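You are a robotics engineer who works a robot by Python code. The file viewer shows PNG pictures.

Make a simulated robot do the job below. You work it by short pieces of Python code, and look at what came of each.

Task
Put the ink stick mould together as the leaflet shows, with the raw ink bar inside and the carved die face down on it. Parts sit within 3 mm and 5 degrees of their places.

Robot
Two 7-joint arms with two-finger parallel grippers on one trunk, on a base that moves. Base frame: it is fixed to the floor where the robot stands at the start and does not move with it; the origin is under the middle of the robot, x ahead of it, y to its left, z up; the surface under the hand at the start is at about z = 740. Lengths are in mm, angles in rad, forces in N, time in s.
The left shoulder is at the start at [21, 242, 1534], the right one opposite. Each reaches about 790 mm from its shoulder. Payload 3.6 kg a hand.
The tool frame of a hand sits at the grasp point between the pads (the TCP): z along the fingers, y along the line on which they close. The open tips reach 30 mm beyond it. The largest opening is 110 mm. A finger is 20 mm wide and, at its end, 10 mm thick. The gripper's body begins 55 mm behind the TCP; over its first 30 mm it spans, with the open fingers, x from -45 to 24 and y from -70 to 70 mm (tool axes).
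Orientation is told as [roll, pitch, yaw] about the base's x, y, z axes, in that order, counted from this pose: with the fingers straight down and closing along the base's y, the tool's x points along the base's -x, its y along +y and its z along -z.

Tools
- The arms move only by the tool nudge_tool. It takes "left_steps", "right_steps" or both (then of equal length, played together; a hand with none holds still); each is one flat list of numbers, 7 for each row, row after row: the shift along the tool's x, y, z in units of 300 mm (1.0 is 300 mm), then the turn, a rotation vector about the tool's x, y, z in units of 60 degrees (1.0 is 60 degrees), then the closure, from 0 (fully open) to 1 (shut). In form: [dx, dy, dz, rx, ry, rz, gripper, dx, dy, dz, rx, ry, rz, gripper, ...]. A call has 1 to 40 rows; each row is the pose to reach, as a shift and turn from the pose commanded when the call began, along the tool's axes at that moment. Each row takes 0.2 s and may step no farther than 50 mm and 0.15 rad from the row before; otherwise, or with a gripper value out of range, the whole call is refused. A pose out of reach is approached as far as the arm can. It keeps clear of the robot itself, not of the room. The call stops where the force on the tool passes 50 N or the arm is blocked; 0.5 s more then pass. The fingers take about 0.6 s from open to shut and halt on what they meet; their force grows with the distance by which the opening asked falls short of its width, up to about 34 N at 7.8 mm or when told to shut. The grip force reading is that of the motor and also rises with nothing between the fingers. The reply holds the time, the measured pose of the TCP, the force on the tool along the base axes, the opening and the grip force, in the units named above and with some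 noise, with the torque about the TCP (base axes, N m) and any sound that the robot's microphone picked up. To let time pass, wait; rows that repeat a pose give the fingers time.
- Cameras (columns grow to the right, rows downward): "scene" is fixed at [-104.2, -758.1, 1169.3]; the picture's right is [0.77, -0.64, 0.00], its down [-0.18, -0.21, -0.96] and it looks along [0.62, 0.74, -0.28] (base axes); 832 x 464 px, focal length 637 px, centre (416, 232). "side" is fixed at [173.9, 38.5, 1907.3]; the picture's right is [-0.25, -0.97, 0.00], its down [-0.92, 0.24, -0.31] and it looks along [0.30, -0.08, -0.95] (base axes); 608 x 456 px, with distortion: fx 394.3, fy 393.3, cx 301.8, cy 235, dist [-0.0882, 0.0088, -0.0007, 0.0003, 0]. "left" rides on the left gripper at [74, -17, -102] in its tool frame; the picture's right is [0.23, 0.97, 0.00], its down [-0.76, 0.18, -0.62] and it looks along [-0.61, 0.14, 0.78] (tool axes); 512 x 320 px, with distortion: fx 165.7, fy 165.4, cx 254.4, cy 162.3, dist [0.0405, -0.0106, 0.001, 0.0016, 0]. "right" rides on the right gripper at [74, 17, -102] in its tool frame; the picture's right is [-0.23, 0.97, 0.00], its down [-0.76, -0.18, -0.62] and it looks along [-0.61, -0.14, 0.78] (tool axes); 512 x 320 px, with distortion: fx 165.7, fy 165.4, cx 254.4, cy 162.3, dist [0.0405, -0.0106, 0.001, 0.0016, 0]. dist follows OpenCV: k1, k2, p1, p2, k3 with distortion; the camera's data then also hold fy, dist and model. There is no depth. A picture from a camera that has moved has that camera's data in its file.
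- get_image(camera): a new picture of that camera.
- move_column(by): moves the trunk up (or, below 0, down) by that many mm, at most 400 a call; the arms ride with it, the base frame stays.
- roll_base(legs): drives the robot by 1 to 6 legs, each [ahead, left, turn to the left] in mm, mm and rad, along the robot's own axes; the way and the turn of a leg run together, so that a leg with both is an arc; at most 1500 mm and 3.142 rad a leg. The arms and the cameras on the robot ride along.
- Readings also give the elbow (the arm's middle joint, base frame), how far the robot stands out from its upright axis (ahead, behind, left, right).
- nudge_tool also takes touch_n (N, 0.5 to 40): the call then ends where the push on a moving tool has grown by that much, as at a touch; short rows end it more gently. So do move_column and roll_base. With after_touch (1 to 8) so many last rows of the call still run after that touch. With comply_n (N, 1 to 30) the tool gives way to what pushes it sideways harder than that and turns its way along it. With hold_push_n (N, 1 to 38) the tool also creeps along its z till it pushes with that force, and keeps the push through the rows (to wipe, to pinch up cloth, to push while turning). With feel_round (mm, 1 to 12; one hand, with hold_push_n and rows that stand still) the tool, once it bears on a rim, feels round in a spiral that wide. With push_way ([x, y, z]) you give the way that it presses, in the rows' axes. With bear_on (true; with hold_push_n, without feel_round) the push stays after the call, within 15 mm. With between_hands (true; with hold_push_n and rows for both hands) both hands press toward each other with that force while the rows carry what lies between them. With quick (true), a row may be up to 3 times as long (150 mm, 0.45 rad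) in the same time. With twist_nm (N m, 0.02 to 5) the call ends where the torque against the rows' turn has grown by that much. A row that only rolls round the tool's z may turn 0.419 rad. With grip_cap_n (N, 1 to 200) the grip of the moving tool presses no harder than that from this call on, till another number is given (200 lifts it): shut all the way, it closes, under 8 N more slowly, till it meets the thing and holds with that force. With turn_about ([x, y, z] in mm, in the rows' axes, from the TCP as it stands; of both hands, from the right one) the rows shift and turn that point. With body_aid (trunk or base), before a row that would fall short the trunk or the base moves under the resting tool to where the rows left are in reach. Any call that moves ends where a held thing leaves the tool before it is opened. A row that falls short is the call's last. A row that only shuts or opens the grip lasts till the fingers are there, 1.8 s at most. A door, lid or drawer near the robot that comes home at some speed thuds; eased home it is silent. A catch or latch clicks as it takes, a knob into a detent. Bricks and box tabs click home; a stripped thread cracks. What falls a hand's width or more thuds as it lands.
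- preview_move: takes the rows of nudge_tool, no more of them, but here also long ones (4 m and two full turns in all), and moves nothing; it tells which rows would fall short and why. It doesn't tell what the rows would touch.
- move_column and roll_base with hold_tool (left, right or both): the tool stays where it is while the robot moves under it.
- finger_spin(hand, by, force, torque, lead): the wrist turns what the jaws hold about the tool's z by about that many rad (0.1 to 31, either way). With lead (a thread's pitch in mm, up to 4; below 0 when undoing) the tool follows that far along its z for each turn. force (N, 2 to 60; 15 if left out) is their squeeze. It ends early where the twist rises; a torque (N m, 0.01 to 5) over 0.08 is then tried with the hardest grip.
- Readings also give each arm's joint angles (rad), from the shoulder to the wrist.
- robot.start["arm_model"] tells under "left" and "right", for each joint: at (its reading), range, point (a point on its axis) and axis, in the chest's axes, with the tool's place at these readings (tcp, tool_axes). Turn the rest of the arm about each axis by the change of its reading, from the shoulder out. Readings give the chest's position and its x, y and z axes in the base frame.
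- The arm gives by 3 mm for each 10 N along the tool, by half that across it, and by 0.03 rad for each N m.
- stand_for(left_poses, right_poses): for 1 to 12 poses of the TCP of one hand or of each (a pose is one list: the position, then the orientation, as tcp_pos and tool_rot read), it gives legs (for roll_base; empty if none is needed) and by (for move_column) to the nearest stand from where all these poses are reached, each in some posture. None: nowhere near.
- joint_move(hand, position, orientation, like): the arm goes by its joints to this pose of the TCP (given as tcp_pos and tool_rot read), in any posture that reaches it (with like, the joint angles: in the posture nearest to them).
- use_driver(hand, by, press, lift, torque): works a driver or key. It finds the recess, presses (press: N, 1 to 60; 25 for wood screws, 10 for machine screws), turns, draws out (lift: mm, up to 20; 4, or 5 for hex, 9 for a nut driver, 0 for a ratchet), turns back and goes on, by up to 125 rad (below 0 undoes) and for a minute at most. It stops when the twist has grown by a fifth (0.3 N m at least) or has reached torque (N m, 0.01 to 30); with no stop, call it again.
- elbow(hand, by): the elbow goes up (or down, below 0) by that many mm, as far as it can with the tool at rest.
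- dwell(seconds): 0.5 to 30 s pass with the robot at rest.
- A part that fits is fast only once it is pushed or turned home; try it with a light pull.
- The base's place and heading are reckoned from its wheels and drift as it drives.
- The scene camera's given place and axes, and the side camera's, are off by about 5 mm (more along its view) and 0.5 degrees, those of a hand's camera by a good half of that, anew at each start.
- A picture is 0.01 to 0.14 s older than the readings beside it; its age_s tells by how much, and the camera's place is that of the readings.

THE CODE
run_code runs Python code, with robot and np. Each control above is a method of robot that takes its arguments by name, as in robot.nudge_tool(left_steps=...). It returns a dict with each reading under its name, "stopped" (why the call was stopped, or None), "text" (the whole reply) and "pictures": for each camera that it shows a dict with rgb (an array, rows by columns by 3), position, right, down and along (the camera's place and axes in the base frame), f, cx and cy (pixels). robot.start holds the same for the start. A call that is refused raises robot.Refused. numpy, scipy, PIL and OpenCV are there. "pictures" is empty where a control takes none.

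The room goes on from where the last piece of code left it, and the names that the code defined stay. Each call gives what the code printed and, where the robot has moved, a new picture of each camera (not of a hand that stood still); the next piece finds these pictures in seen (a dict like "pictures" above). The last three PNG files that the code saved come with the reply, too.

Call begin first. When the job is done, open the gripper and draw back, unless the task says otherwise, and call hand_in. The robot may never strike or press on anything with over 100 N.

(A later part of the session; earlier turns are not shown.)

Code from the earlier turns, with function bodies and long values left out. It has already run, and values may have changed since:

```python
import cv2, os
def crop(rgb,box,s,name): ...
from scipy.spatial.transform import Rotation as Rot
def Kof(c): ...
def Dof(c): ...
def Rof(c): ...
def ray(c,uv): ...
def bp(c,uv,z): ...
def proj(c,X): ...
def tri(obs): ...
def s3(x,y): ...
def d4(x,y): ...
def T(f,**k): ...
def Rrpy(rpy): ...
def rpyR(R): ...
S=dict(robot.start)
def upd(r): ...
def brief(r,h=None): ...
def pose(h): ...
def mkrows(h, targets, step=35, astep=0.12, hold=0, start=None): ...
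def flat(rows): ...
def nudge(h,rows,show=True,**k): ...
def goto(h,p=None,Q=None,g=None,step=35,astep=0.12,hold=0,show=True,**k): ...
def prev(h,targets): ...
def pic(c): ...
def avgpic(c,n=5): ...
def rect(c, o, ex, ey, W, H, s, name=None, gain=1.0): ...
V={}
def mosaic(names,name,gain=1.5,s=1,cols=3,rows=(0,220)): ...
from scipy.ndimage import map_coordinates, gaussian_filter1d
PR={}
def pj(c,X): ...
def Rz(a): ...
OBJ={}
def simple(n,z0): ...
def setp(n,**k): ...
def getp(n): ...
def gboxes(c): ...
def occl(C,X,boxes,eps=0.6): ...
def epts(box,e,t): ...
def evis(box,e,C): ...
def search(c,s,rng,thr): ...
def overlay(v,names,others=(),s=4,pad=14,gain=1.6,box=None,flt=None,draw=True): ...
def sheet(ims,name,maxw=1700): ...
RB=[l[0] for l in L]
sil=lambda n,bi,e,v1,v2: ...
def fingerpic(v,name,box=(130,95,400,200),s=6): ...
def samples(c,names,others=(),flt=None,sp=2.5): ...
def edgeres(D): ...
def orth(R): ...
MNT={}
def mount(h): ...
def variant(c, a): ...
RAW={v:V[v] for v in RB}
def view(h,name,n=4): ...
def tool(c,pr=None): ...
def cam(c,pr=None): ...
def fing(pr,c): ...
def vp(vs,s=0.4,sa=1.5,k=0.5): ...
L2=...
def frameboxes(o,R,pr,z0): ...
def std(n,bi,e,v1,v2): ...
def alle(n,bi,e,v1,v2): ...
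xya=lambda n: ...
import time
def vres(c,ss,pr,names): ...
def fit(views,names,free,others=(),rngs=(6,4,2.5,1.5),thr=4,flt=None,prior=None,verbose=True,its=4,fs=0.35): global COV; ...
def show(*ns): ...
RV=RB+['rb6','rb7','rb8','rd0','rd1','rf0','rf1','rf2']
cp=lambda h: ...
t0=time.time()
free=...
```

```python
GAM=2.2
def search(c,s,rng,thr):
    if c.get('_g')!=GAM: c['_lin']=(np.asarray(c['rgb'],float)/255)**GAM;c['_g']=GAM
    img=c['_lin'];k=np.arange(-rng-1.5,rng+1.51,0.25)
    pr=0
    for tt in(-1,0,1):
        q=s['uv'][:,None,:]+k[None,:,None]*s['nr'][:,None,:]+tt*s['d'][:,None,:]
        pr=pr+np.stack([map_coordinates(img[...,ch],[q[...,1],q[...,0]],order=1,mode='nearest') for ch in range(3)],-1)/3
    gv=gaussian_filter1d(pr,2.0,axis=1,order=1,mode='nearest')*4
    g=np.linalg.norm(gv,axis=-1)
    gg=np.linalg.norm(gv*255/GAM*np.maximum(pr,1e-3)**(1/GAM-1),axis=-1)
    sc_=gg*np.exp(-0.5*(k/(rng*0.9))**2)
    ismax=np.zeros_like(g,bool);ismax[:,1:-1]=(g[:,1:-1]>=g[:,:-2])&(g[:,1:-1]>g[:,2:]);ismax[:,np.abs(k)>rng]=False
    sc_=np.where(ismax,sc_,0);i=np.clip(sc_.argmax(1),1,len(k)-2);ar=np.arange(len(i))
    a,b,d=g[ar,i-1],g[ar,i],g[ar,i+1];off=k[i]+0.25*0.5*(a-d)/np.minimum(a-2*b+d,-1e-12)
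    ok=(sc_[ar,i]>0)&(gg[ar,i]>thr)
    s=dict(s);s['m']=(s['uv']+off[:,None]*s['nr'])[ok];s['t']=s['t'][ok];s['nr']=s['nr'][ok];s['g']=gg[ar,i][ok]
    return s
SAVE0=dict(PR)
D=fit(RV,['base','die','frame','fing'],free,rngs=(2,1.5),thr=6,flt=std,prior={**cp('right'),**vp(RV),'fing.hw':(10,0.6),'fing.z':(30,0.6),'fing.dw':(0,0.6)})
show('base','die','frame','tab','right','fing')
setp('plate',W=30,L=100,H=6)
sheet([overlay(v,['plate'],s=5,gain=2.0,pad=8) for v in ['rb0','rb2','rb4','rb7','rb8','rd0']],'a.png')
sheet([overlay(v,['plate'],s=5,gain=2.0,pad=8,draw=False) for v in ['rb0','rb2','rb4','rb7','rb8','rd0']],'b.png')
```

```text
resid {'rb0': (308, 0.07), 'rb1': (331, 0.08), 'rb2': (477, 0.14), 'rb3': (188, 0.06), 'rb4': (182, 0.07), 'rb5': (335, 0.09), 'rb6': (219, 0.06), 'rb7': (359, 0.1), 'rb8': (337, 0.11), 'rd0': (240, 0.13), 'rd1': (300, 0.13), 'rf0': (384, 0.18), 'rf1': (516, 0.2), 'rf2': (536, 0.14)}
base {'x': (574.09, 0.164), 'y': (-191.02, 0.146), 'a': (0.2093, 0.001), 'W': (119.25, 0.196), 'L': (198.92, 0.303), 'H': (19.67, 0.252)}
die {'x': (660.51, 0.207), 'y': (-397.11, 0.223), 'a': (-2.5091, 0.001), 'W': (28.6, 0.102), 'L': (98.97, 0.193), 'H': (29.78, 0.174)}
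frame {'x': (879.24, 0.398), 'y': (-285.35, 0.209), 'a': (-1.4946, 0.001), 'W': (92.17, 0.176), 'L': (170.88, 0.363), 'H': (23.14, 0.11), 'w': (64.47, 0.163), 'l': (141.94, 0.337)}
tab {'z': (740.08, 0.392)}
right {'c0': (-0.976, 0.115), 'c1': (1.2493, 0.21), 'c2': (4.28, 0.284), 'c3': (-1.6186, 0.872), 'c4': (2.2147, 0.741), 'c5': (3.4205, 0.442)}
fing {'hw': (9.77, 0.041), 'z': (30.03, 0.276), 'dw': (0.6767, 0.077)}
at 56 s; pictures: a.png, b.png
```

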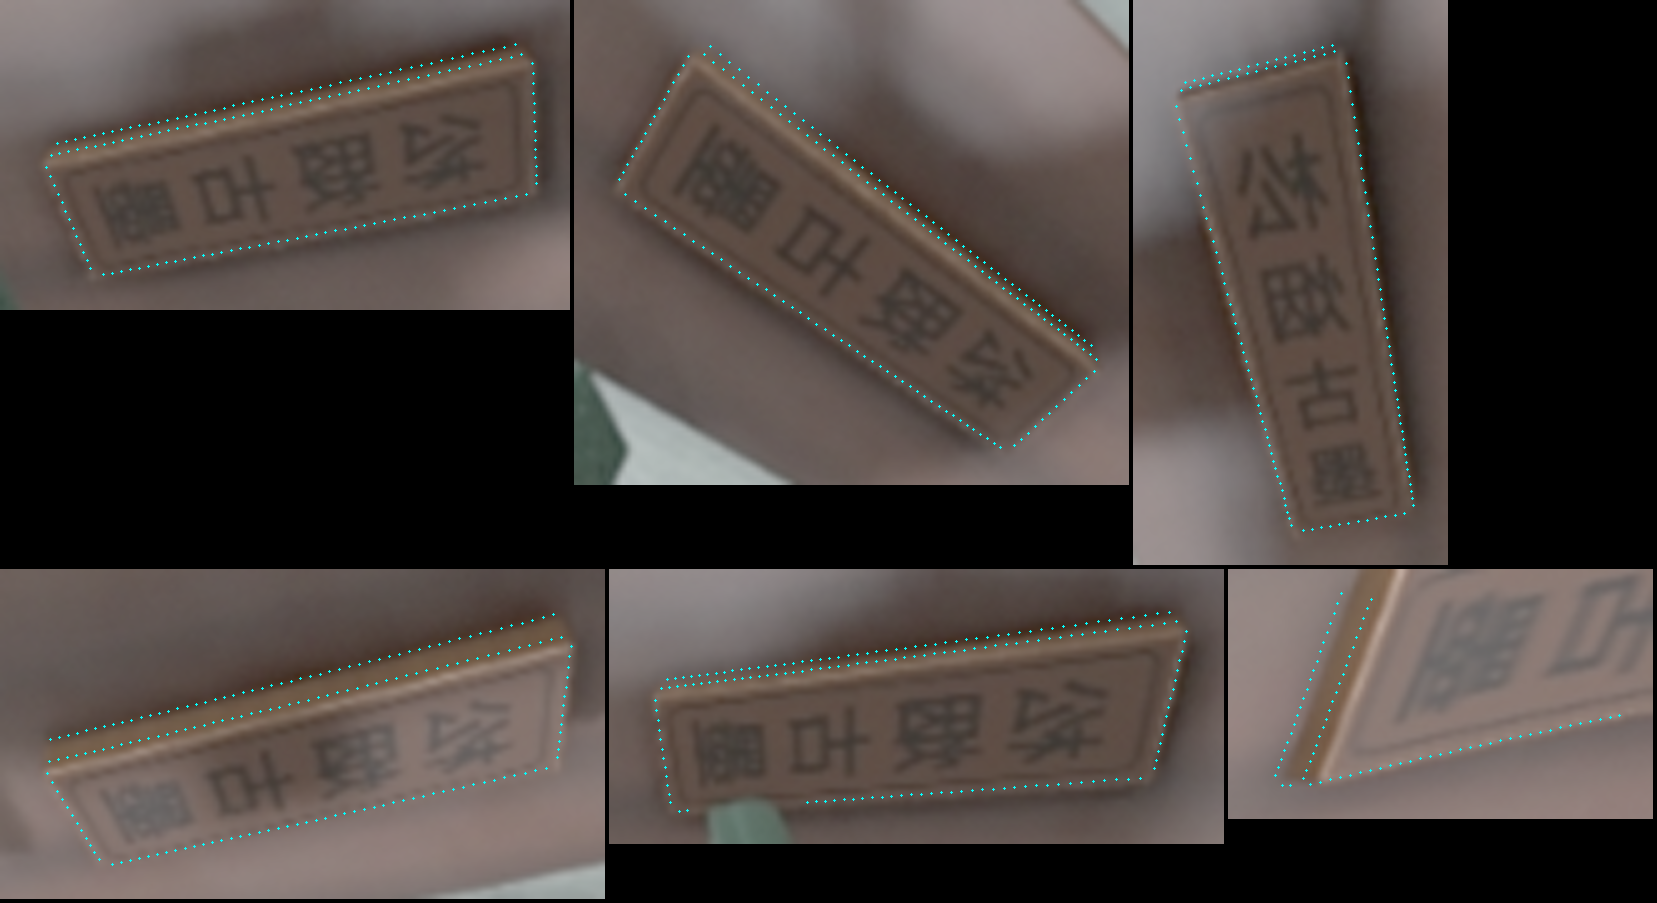

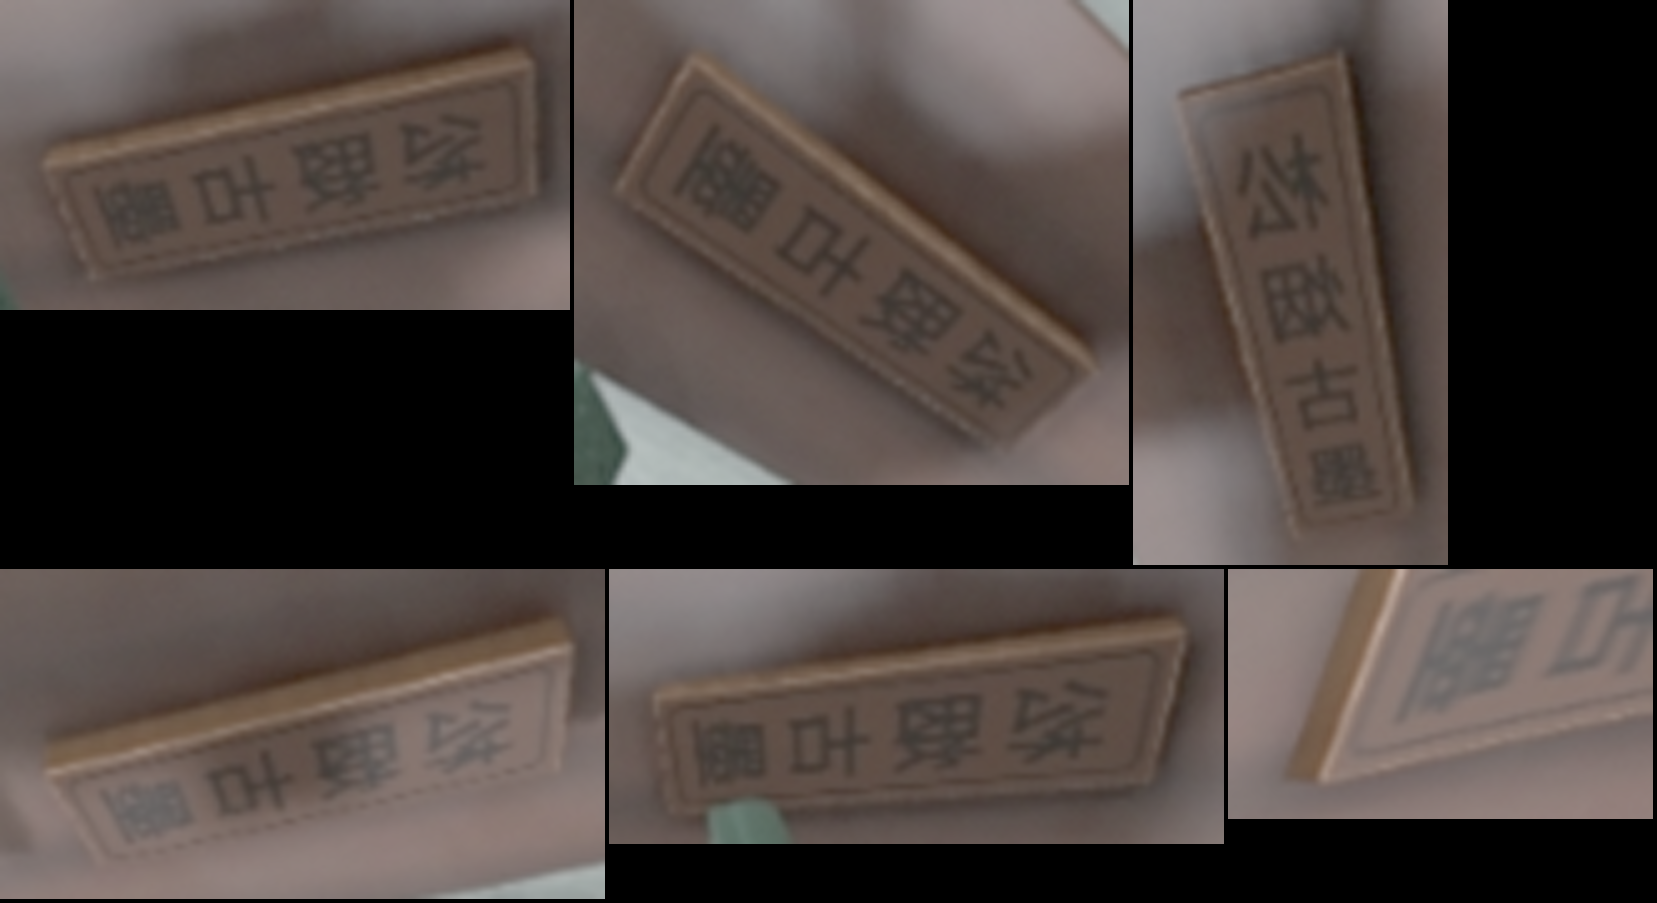

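```python
setp('plate',W=29,L=99,H=6)
L3=[('l0',[500,285,845],[0,0,0.17],0),('l1',[470,235,840],[0,0,0.17],0.4),('l2',[450,130,840],[0,0,0.17],0.0),('l3',[420,190,840],[0,0,-0.7],0.6),('l4',[380,190,840],[0,0,-1.4],0),('l5',[490,220,840],[0,0,-1.4],0.0)]
prev('left',[(l[1],l[2]) for l in L3])
```

```text
14 rows: every row is in reach
at 56 s; pictures: scene, side
```

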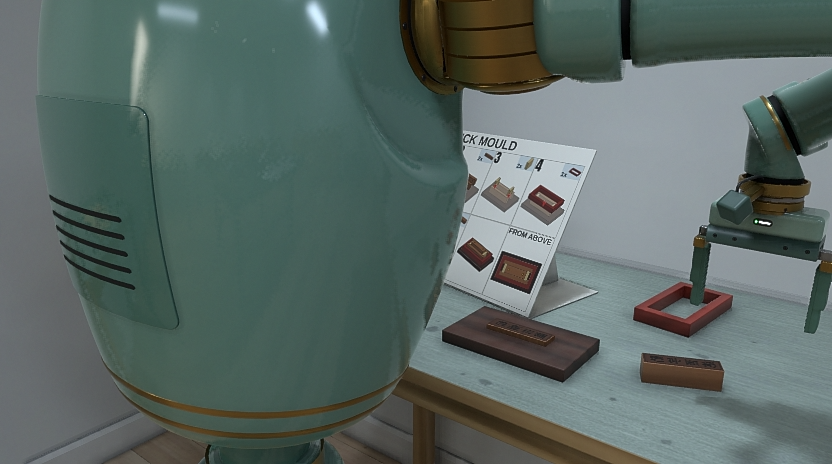

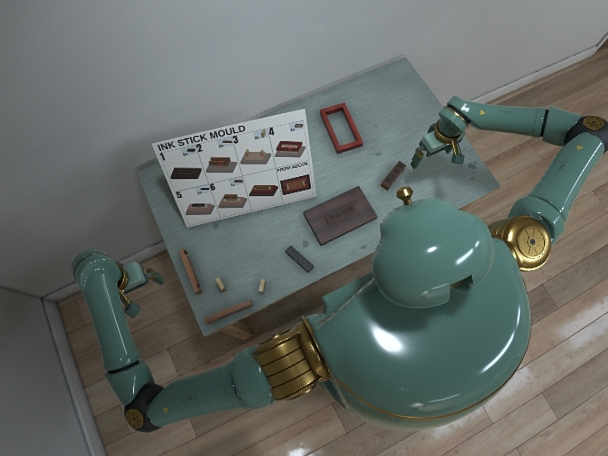

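```python
for n,p,q,g in L3:
    goto('left',p,q,g,hold=1); view('left',n)
    print(S['left_elbow'],S['left_joint angles'])
mosaic([l[0] for l in L3],'a.png')
```

```text
left pos [500.8, 286.1, 846.2] rot [0.0, 0.002, 0.171] F [-0.4, -0.3, 0.1] Tq [0.0, -0.01, 0.0] w 110.0 gf 0.0
[217.8, 284.8, 979.2] [0.374, 0.778, -0.162, 1.796, 1.698, -2.339, 1.121]
left pos [470.2, 231.6, 843.7] rot [0.0, 0.0, 0.171] F [-0.2, 0.1, 1.2] Tq [0.01, -0.01, 0.02] w 66.0 gf 0.1
[193.5, 284.5, 975.5] [0.26, 0.803, -0.208, 2.014, 1.712, -2.335, 1.307]
left pos [449.0, 134.1, 836.1] rot [0.003, -0.006, 0.168] F [0.0, 0.7, 0.5] Tq [-0.04, 0.04, -0.02] w 109.5 gf 0.1
[200.5, 267.6, 957.6] [0.279, 0.731, -0.447, 2.215, 1.674, -2.412, 1.651]
left pos [418.0, 187.7, 839.1] rot [-0.003, -0.005, -0.702] F [0.3, -0.2, -0.5] Tq [0.01, 0.0, -0.01] w 44.2 gf 0.0
[152.0, 275.5, 966.4] [0.059, 0.778, -0.161, 2.241, 1.679, -2.37, 0.571]
left pos [379.7, 189.0, 839.3] rot [-0.001, 0.0, -1.406] F [0.2, 1.2, -0.2] Tq [0.0, -0.01, 0.02] w 110.2 gf 0.1
[108.4, 267.5, 968.7] [-0.124, 0.778, -0.028, 2.346, 1.655, -2.361, -0.168]
left pos [489.8, 221.0, 843.0] rot [0.002, 0.005, -1.395] F [0.4, 0.4, 0.3] Tq [0.01, -0.03, -0.02] w 110.2 gf 0.0
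[215.8, 263.5, 956.0] [0.325, 0.691, -0.215, 1.965, 1.712, -2.461, -0.209]
at 68 s; pictures: scene, left, side, a.png
```

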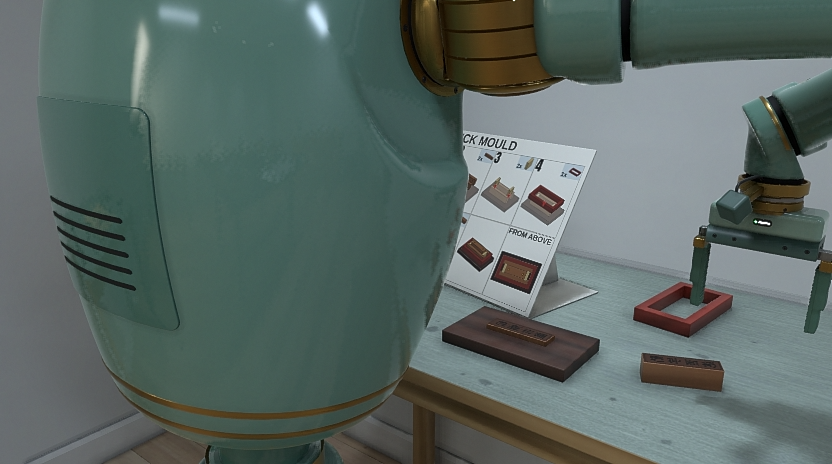

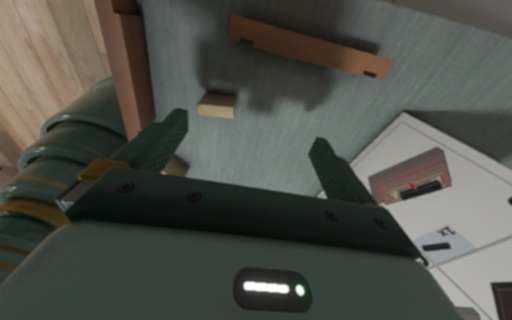

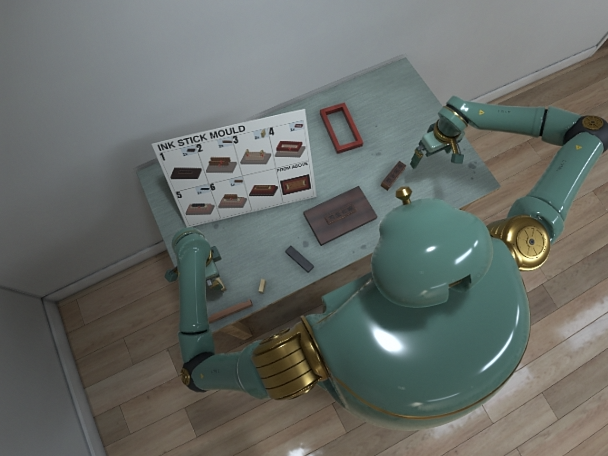

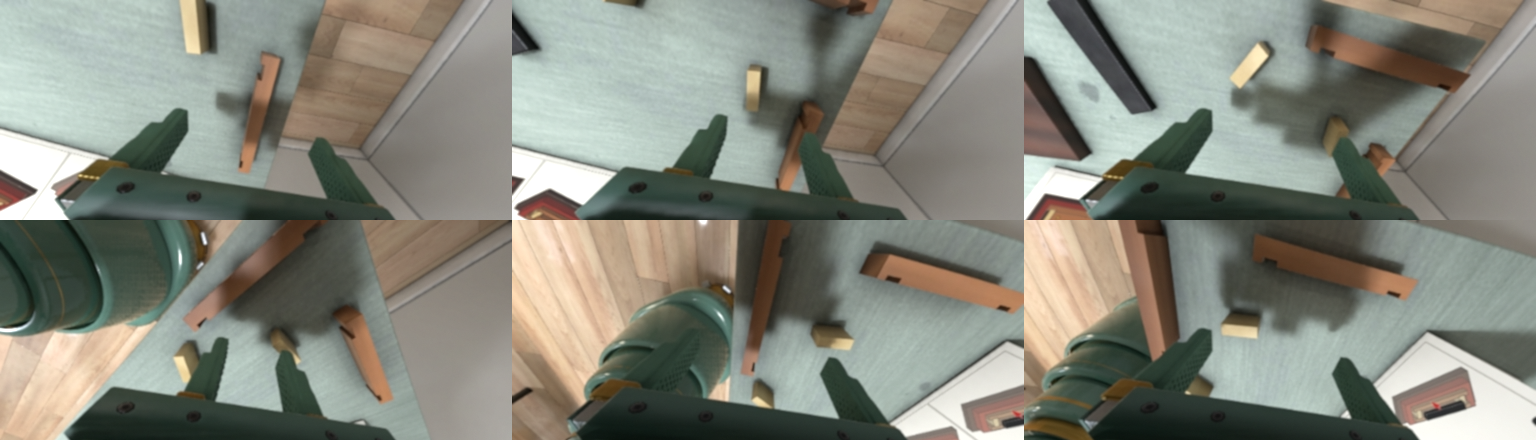

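```python
L4=[('l6',[480,-20,835],[0,0,-0.9],0),('l7',[560,-170,840],[0,0,-1.36],0.5),('l8',[575,-170,835],[0,0,-0.5],0.0),('l9',[570,-160,840],[0,0,0.21],0.0)]
r=prev('left',[(l[1],l[2]) for l in L4])
if 'every row' in r['text']:
    for n,p,q,g in L4:
        goto('left',p,q,g,hold=1); view('left',n)
        print(S['left_elbow'],S['left_joint angles'])
    mosaic([l[0] for l in L4],'a.png',cols=2)
```

```text
13 rows: every row is in reach
left pos [480.7, -17.7, 834.3] rot [0.003, -0.001, -0.904] F [-0.5, 0.8, 0.4] Tq [0.01, 0.01, -0.03] w 110.2 gf 0.0
[315.2, 207.4, 948.4] [0.677, 0.468, -1.021, 2.101, 1.695, -2.459, 1.065]
left pos [560.6, -175.3, 835.6] rot [0.0, -0.003, -1.358] F [-0.1, 0.1, -0.3] Tq [-0.05, 0.0, -0.01] w 55.3 gf 0.1
[398.2, 58.5, 966.0] [0.859, -0.056, -1.126, 1.525, 1.529, -2.363, 0.555]
left pos [575.5, -167.2, 838.5] rot [-0.001, 0.003, -0.495] F [-0.3, 0.1, 0.0] Tq [0.01, 0.01, -0.01] w 110.0 gf 0.1
[400.8, 57.1, 967.7] [0.873, -0.07, -1.086, 1.475, 1.52, -2.367, 1.363]
left pos [570.1, -160.5, 839.0] rot [-0.005, -0.002, 0.209] F [0.0, -0.1, -1.0] Tq [0.01, 0.0, 0.01] w 110.0 gf 0.0
[396.7, 62.4, 966.9] [0.845, -0.045, -1.07, 1.527, 1.527, -2.398, 2.087]
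at 78 s; pictures: scene, left, side, a.png
```

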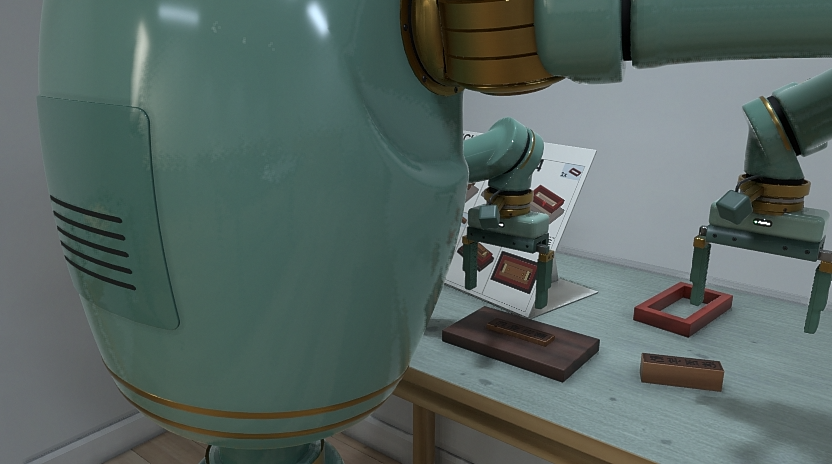

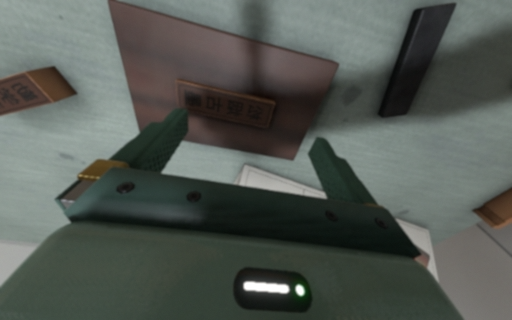

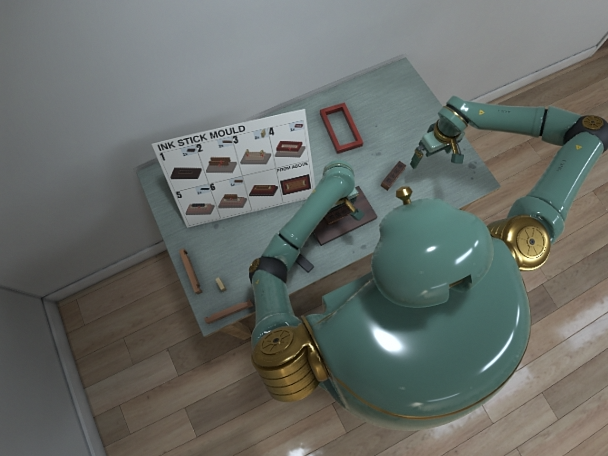

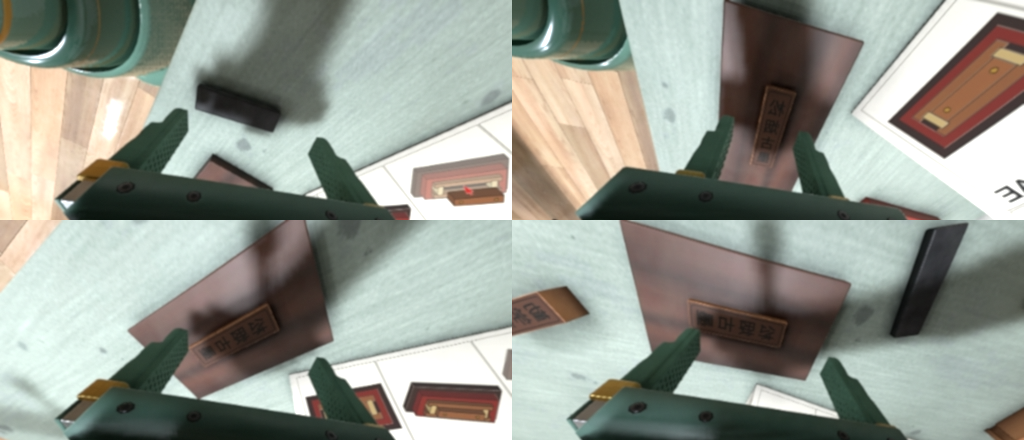

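```python
LV=[l[0] for l in L3+L4]
fit(LV,['fing'],[],rngs=(6,4,2),thr=6,prior=cp('left'))
show('left')
fit(['l7','l8','l9'],['base','die','fing'],[],rngs=(5,3,2),thr=6,flt=std,prior={**cp('left'),**vp(['l7','l8','l9'])})
show('left')
tz=lambda p:p['tab.z']
setp('cA',x=362,y=205,a=0.16,W=16,L=138,H=38);OBJ['cA']=simple('cA',tz)
setp('cB',x=509,y=293,a=0.167-np.pi/2,W=16,L=138,H=38);OBJ['cB']=simple('cB',tz)
setp('e1',x=447,y=212,a=0.25-np.pi/2,W=12,L=37,H=38);OBJ['e1']=simple('e1',tz)
setp('e2',x=412,y=94,a=-0.5-np.pi/2,W=12,L=37,H=38);OBJ['e2']=simple('e2',tz)
setp('ink',x=468,y=-30,a=0.57-np.pi/2,W=26,L=94,H=10);OBJ['ink']=simple('ink',tz)
PARTS=['cA','cB','e1','e2','ink']
sheet([overlay(v,PARTS,s=1.6,flt=alle,box=(0,0,512,200)) for v in LV[:7]+['l9']],'a.png')
```

```text
resid {'l0': (48, 0.06), 'l1': (48, 0.12), 'l2': (48, 0.1), 'l3': (48, 0.13), 'l4': (28, 0.09), 'l5': (48, 0.08), 'l6': (48, 0.08), 'l7': (37, 0.11), 'l8': (48, 0.08), 'l9': (45, 0.06)}
left {'c0': (0.8697, 0.236), 'c1': (2.4916, 0.314), 'c2': (3.1915, 0.085), 'c3': (1.2515, 2.204), 'c4': (-0.1761, 1.542), 'c5': (-6.59, 0.657)}
resid {'l7': (144, 0.08), 'l8': (203, 0.08), 'l9': (309, 0.08)}
left {'c0': (1.139, 0.213), 'c1': (2.4466, 0.296), 'c2': (3.1797, 0.137), 'c3': (2.0374, 2.013), 'c4': (1.4564, 1.36), 'c5': (-6.94, 0.881)}
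at 78 s; pictures: a.png
```

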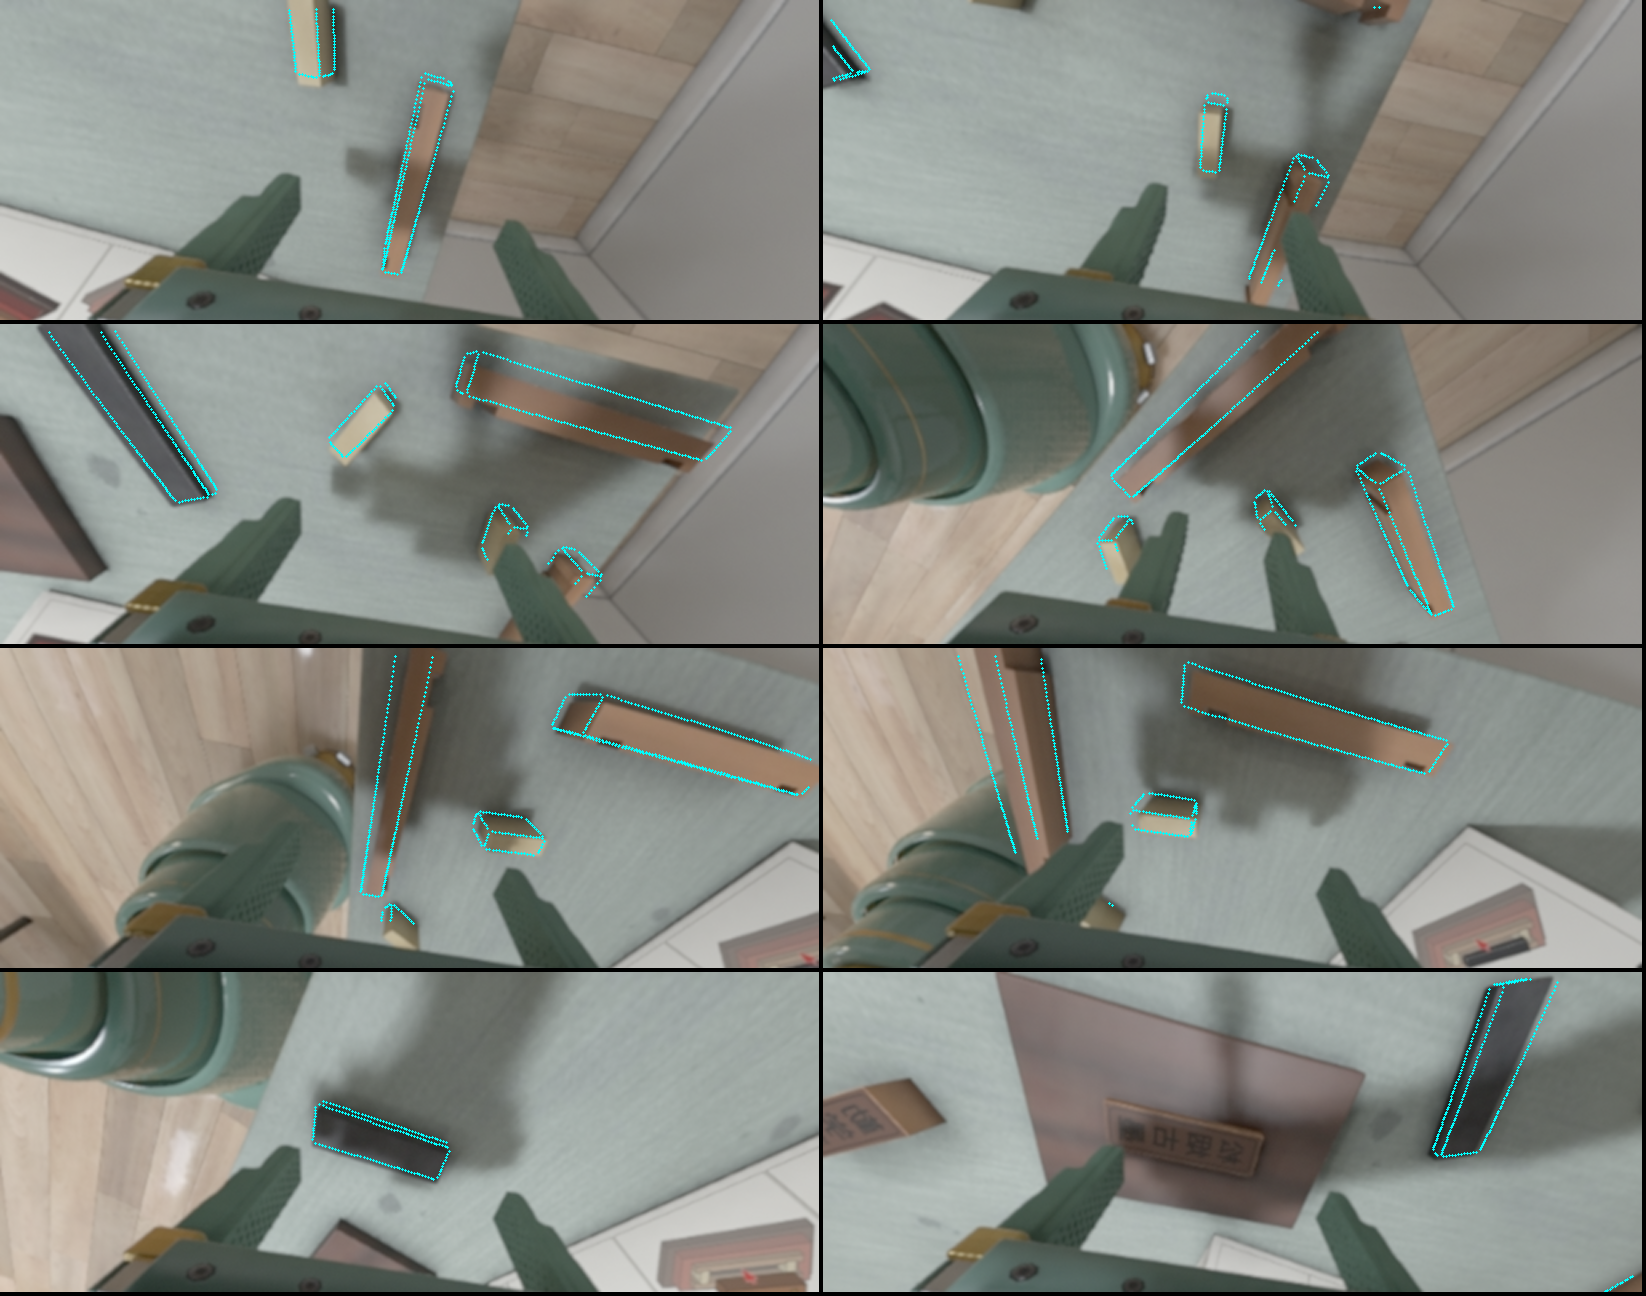

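```python
def shared(n,d,z0):
    def f(pr,c=None):
        zz=z0(pr)
        return [(np.array([pr[n+'.x'],pr[n+'.y'],0]),Rz(pr[n+'.a']),np.array([-pr[d+'.W']/2,-pr[d+'.L']/2,zz]),np.array([pr[d+'.W']/2,pr[d+'.L']/2,zz+pr[d+'.H']]))]
    return f
for n in('cA','cB','e1','e2'):
    for k in'WLH': PR.pop(n+'.'+k,None)
    OBJ[n]=shared(n,'ck' if n[0]=='c' else 'en',tz)
setp('ck',W=16,L=138,H=38);setp('en',W=12,L=37,H=38)
PR['cA.x']+=6;PR['e1.x']+=4;PR['e2.x']+=3;PR['cB.x']+=2;PR['ink.x']+=1
fr=[k for n in PARTS for k in xya(n)]
fit(LV,PARTS,fr,rngs=(5,3),thr=6,flt=std)
dims=[d+'.'+k for d in('ck','en','ink') for k in'WLH']
D=fit(LV+['rb0','rb2'],PARTS+['base','die','fing'],fr+dims,rngs=(3,2,1.5),thr=5,flt=std,prior={**cp('left'),**vp(LV)})
show(*PARTS,'ck','en','left')
for v in LV: print(v,np.round([PR[f'{v}.p{j}'] for j in range(6)],2))
sheet([overlay(v,[n],s=4,pad=8,flt=alle) for v,n in [('l0','cB'),('l5','cB'),('l2','cA'),('l4','cA'),('l1','e1'),('l4','e1'),('l5','e1'),('l2','e2'),('l6','ink')]],'a.png')
```

```text
resid {'l0': (147, 0.28), 'l1': (125, 0.6), 'l2': (320, 0.8), 'l3': (243, 0.66), 'l4': (301, 0.71), 'l5': (272, 0.69), 'l6': (51, 0.83), 'l9': (149, 0.55)}
resid {'l0': (186, 0.13), 'l1': (158, 0.17), 'l2': (421, 0.19), 'l3': (284, 0.2), 'l4': (336, 0.1), 'l5': (321, 0.09), 'l6': (116, 0.11), 'l7': (152, 0.09), 'l8': (202, 0.09), 'l9': (459, 0.1), 'rb0': (373, 0.08), 'rb2': (268, 0.11)}
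cA {'x': (367.24, 0.173), 'y': (204.73, 0.231), 'a': (0.1432, 0.001)}
cB {'x': (514.31, 0.186), 'y': (292.53, 0.196), 'a': (-1.3933, 0.001)}
e1 {'x': (451.85, 0.184), 'y': (211.01, 0.172), 'a': (-1.2763, 0.005)}
e2 {'x': (415.67, 0.22), 'y': (93.39, 0.229), 'a': (-2.0004, 0.007)}
ink {'x': (470.9, 0.079), 'y': (-32.25, 0.123), 'a': (-1.0048, 0.002), 'W': (25.68, 0.204), 'L': (96.15, 0.163), 'H': (11.64, 0.201)}
ck {'W': (15.88, 0.068), 'L': (140.39, 0.252), 'H': (35.76, 0.204)}
en {'W': (11.29, 0.117), 'L': (36.95, 0.195), 'H': (35.26, 0.329)}
left {'c0': (1.1232, 0.122), 'c1': (2.7205, 0.156), 'c2': (3.0759, 0.077), 'c3': (0.1354, 1.054), 'c4': (1.402, 0.781), 'c5': (-6.51, 0.487)}
l0 [ 0.06 -0.33  0.44 -0.58  0.34  1.26]
l1 [-0.12  0.34  0.33 -1.34 -0.7   0.43]
l2 [-0.59 -0.15  0.17 -1.39  0.58  0.87]
l3 [ 0.4   0.01  0.03  0.48 -0.28 -0.27]
l4 [ 0.38  0.11  0.03  0.13 -0.1   0.56]
l5 [ 0.55 -0.2  -0.08  0.16 -0.89 -0.24]
l6 [ 0.41  0.15  0.26 -0.36 -0.9  -0.29]
l7 [ 0.28  0.9  -0.1   0.87 -0.36 -0.28]
l8 [ 0.97  0.12  0.13  0.03 -1.07  0.1 ]
l9 [ 0.34  0.52  0.72 -0.39 -0.24 -1.23]
at 78 s; pictures: a.png
```

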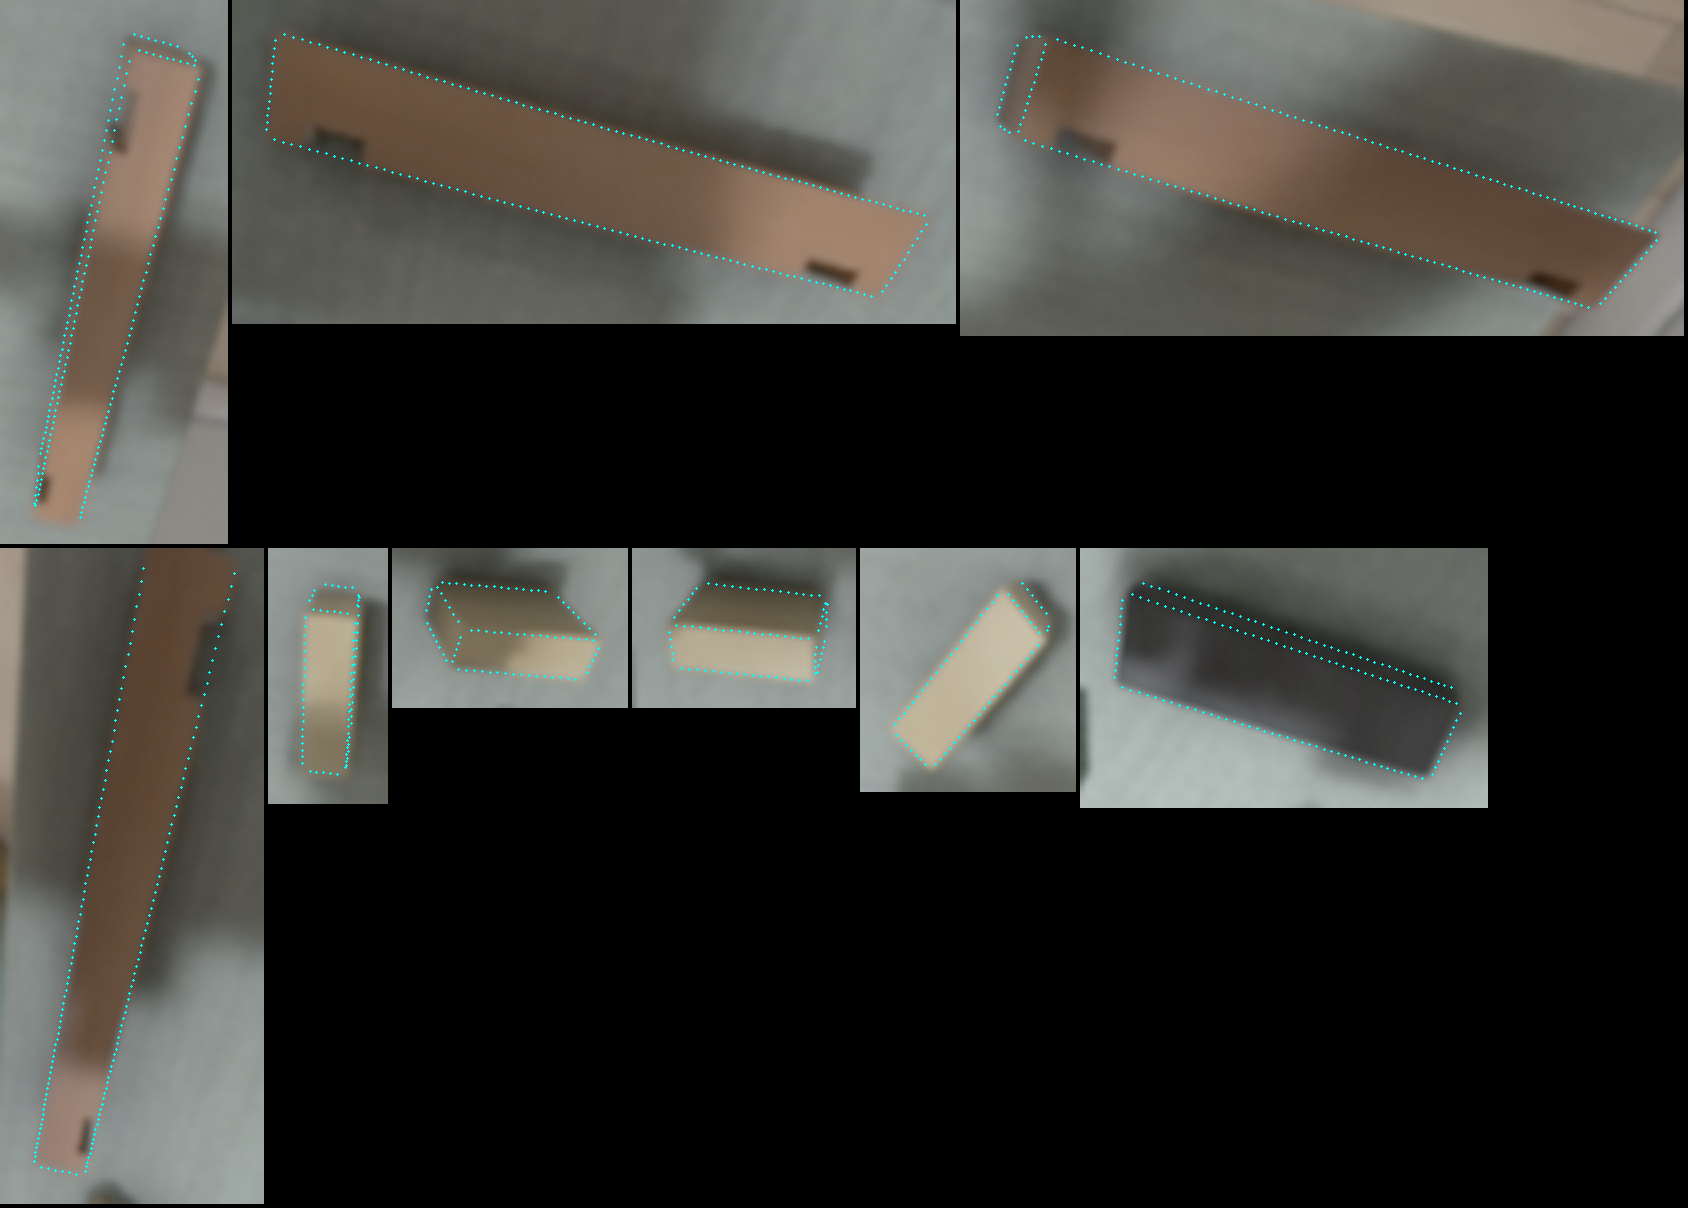

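```python
def topview(v,x,y,a,z,W,H,s=10,gain=1.7,lines=(),cc=None):
    # picture: right = -local y ... local y axis runs to the left, local x axis up
    R=Rz(a);ex=-R[:,1];ey=-R[:,0]
    im=rect(cam(V[v]),np.array([x,y,z])-ex*W/2-ey*H/2,ex,ey,W,H,s)
    im=np.ascontiguousarray((255*(im/255.)**(1/gain)).astype(np.uint8))
    for (x0,y0,x1,y1) in lines:
        p=lambda a_,b_:(int((W/2-b_)*s),int((H/2-a_)*s))
        n=int(np.hypot(x1-x0,y1-y0)/1)+1
        for t in np.linspace(0,1,n): cv2.circle(im,p(x0+(x1-x0)*t,y0+(y1-y0)*t),1,(0,255,255),-1)
    return im
def rl(x0,x1,y0,y1): return [(x0,y0,x1,y0),(x1,y0,x1,y1),(x1,y1,x0,y1),(x0,y1,x0,y0)]
ckl=lambda sg:rl(-8,8,-70,70)+rl(sg*4,sg*8,50,62)+rl(sg*4,sg*8,-62,-50)
sheet([topview(v,PR[n+'.x'],PR[n+'.y'],PR[n+'.a'],776,160,26,lines=ckl(1)) for v,n in [('l5','cB'),('l4','cB'),('l0','cB'),('l2','cA'),('l4','cA')]],'a.png')
```

```text
at 78 s; pictures: a.png
```

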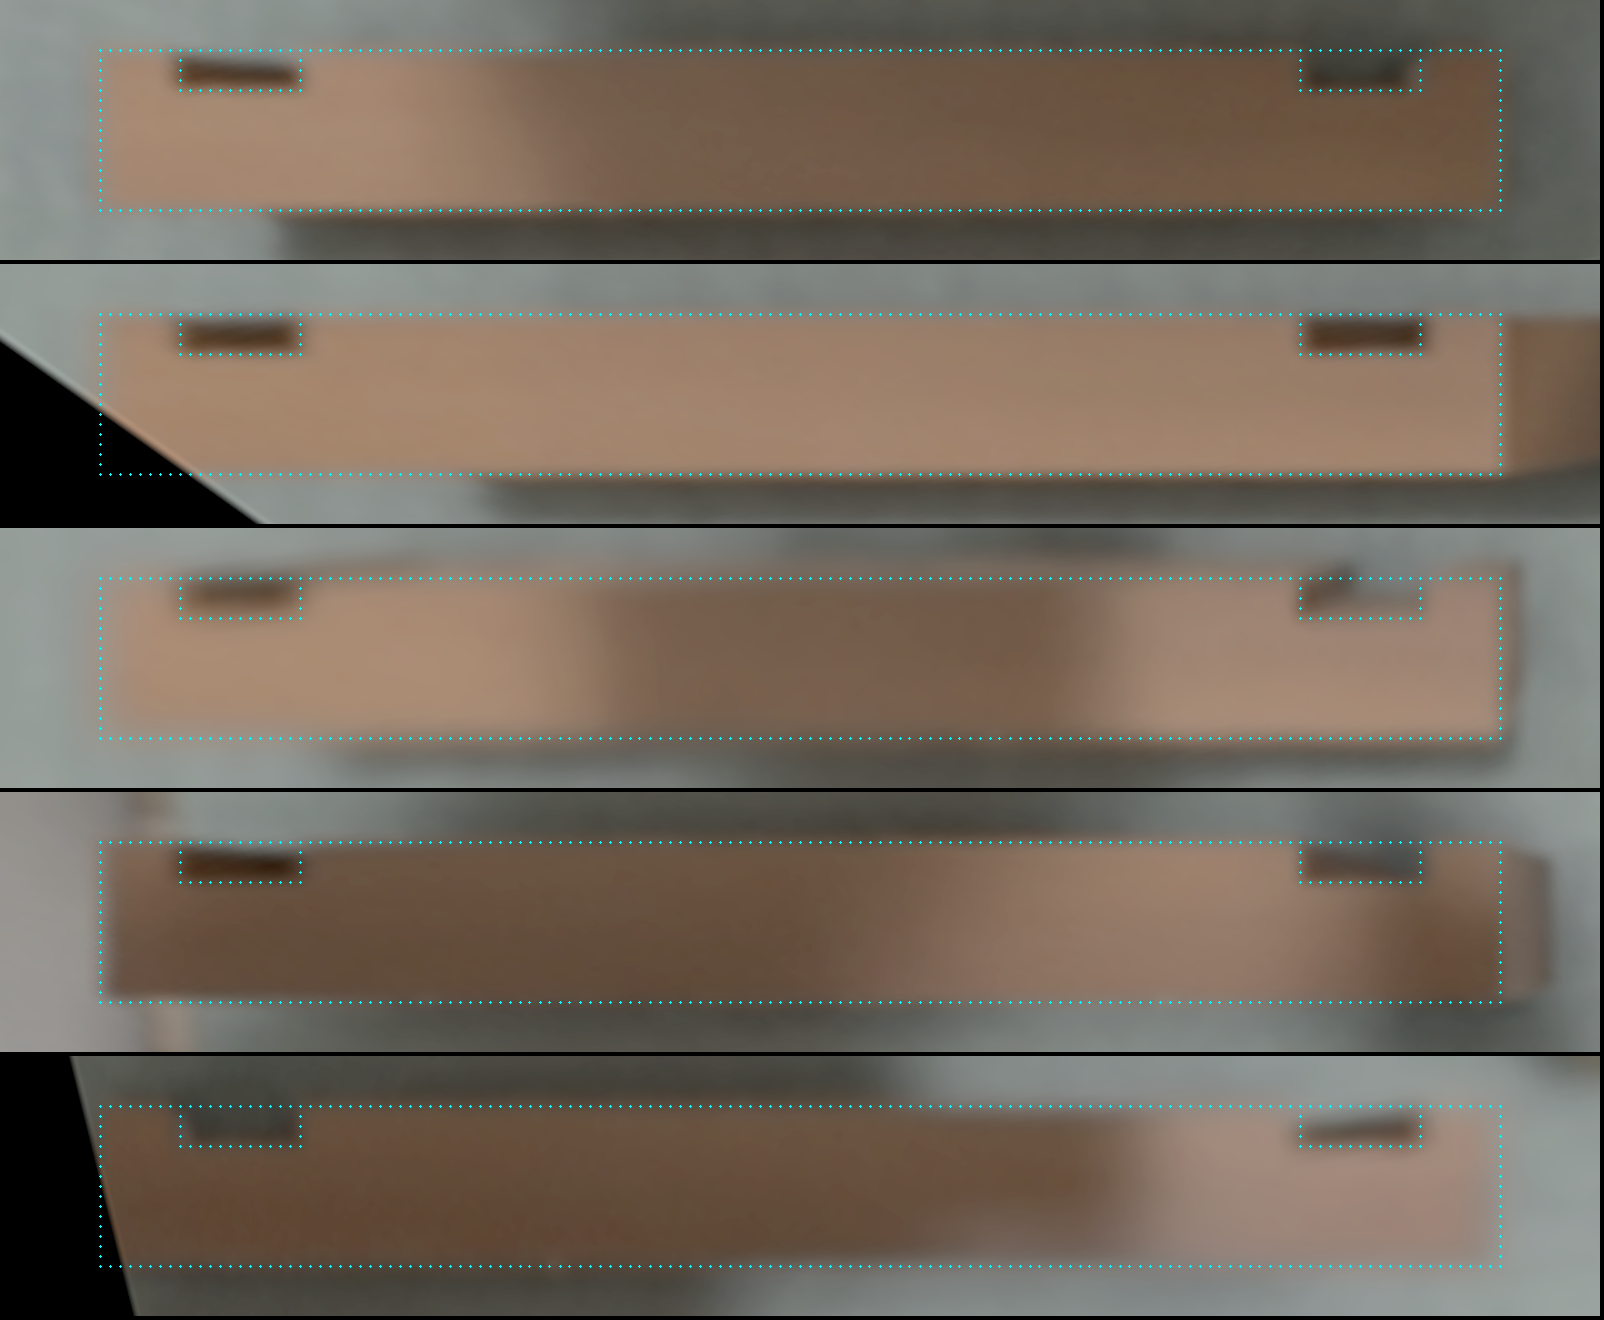

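```python
setp('ck',W=15.9,L=140,H=35.8);setp('en',W=11.2,L=37,H=35.6)
gw=lambda w:1-w/110.
NV=[0]
def look(h,n=3):
    NV[0]+=1;name=f'v{NV[0]}';view(h,name,n);return name
def est(h):
    r=upd(robot.dwell(seconds=0.5));c=pic(h);c['hand']=h;c['tcp']=np.array(r[h+'_tcp_pos']);c['rot']=np.array(r[h+'_tool_rot'])
    o=variant(c,0.5);return o['tcp'],Rrpy(o['rot'])
def rel(h,dp=(0,0,0),dr=(0,0,0),g=None,n=None,hold=0,show=True,start=None,**k):
    # shift and turn in base axes, relative to the commanded pose
    p,Q=pose(h);dp=np.array(dp,float)
    step=35 if n is None else max(np.linalg.norm(dp)/n,1e-3)*1.0001
    rows=mkrows(h,[(p+dp,Rot.from_rotvec(dr).as_matrix()@Q,g)],step,0.12,hold)
    return nudge(h,rows,show,**k)
def err(t,Q,p,Qt): return np.array(p)-t,Rot.from_matrix(Qt@Q.T).as_rotvec()
def fine(h,p,q,its=3,tol=0.5,atol=0.004):
    Qt=Rrpy(q) if np.shape(q)==(3,) else q
    for i in range(its+1):
        t,Q=est(h);dp,dr=err(t,Q,p,Qt);print('  err',dp,dr*1000)
        if i==its or (np.abs(dp).max()<tol and np.abs(dr).max()<atol): break
        rel(h,dp,dr,show=False)
ya=PR['cA.a']-np.pi/2;pa=np.array([PR['cA.x'],PR['cA.y'],815.])
nudge('left',mkrows('left',[([480,0,860],Rrpy([0,0,-0.6]),gw(40)),(pa+[0,0,30],Rrpy([0,0,ya]),None),(pa,None,None)]))
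fine('left',pa,[0,0,ya])
v=look('left')
fit([v],['cA','cB','e1','e2'],[],rngs=(3,2),thr=5,flt=std,prior=vp([v]))
show(v);print(tool(V[v])[0]-pa,rpyR(tool(V[v])[1]),ya)
sheet([overlay(v,['cA','fing'],s=4,flt=alle)],'a.png')
```

```text
left pos [370.0, 205.7, 817.2] rot [-0.003, 0.003, -1.421] F [0.8, -0.2, 0.3] Tq [-0.03, -0.01, 0.0] w 40.3 gf 0.0
  err [-1.725 -0.194 -2.258] [-4.161 -3.945 -7.63 ]
  err [ 0.374 -0.595 -0.65 ] [0.664 1.761 2.614]
  err [1.542 0.255 0.495] [1.773 2.705 2.108]
  err [ 0.414  2.426 -0.2  ] [2.041 1.839 1.883]
resid {'v1': (281, 0.14)}
v1 {'p0': (0.2199, 0.122), 'p1': (0.4435, 0.095), 'p2': (-0.1196, 0.216), 'p3': (0.9039, 1.285), 'p4': (-0.4115, 1.332), 'p5': (0.7482, 0.613)}
[-0.199 -1.875  0.074] [ 0.002 -0.001 -1.429] -1.4275749603734968
at 86 s; pictures: scene, left, side, a.png
```

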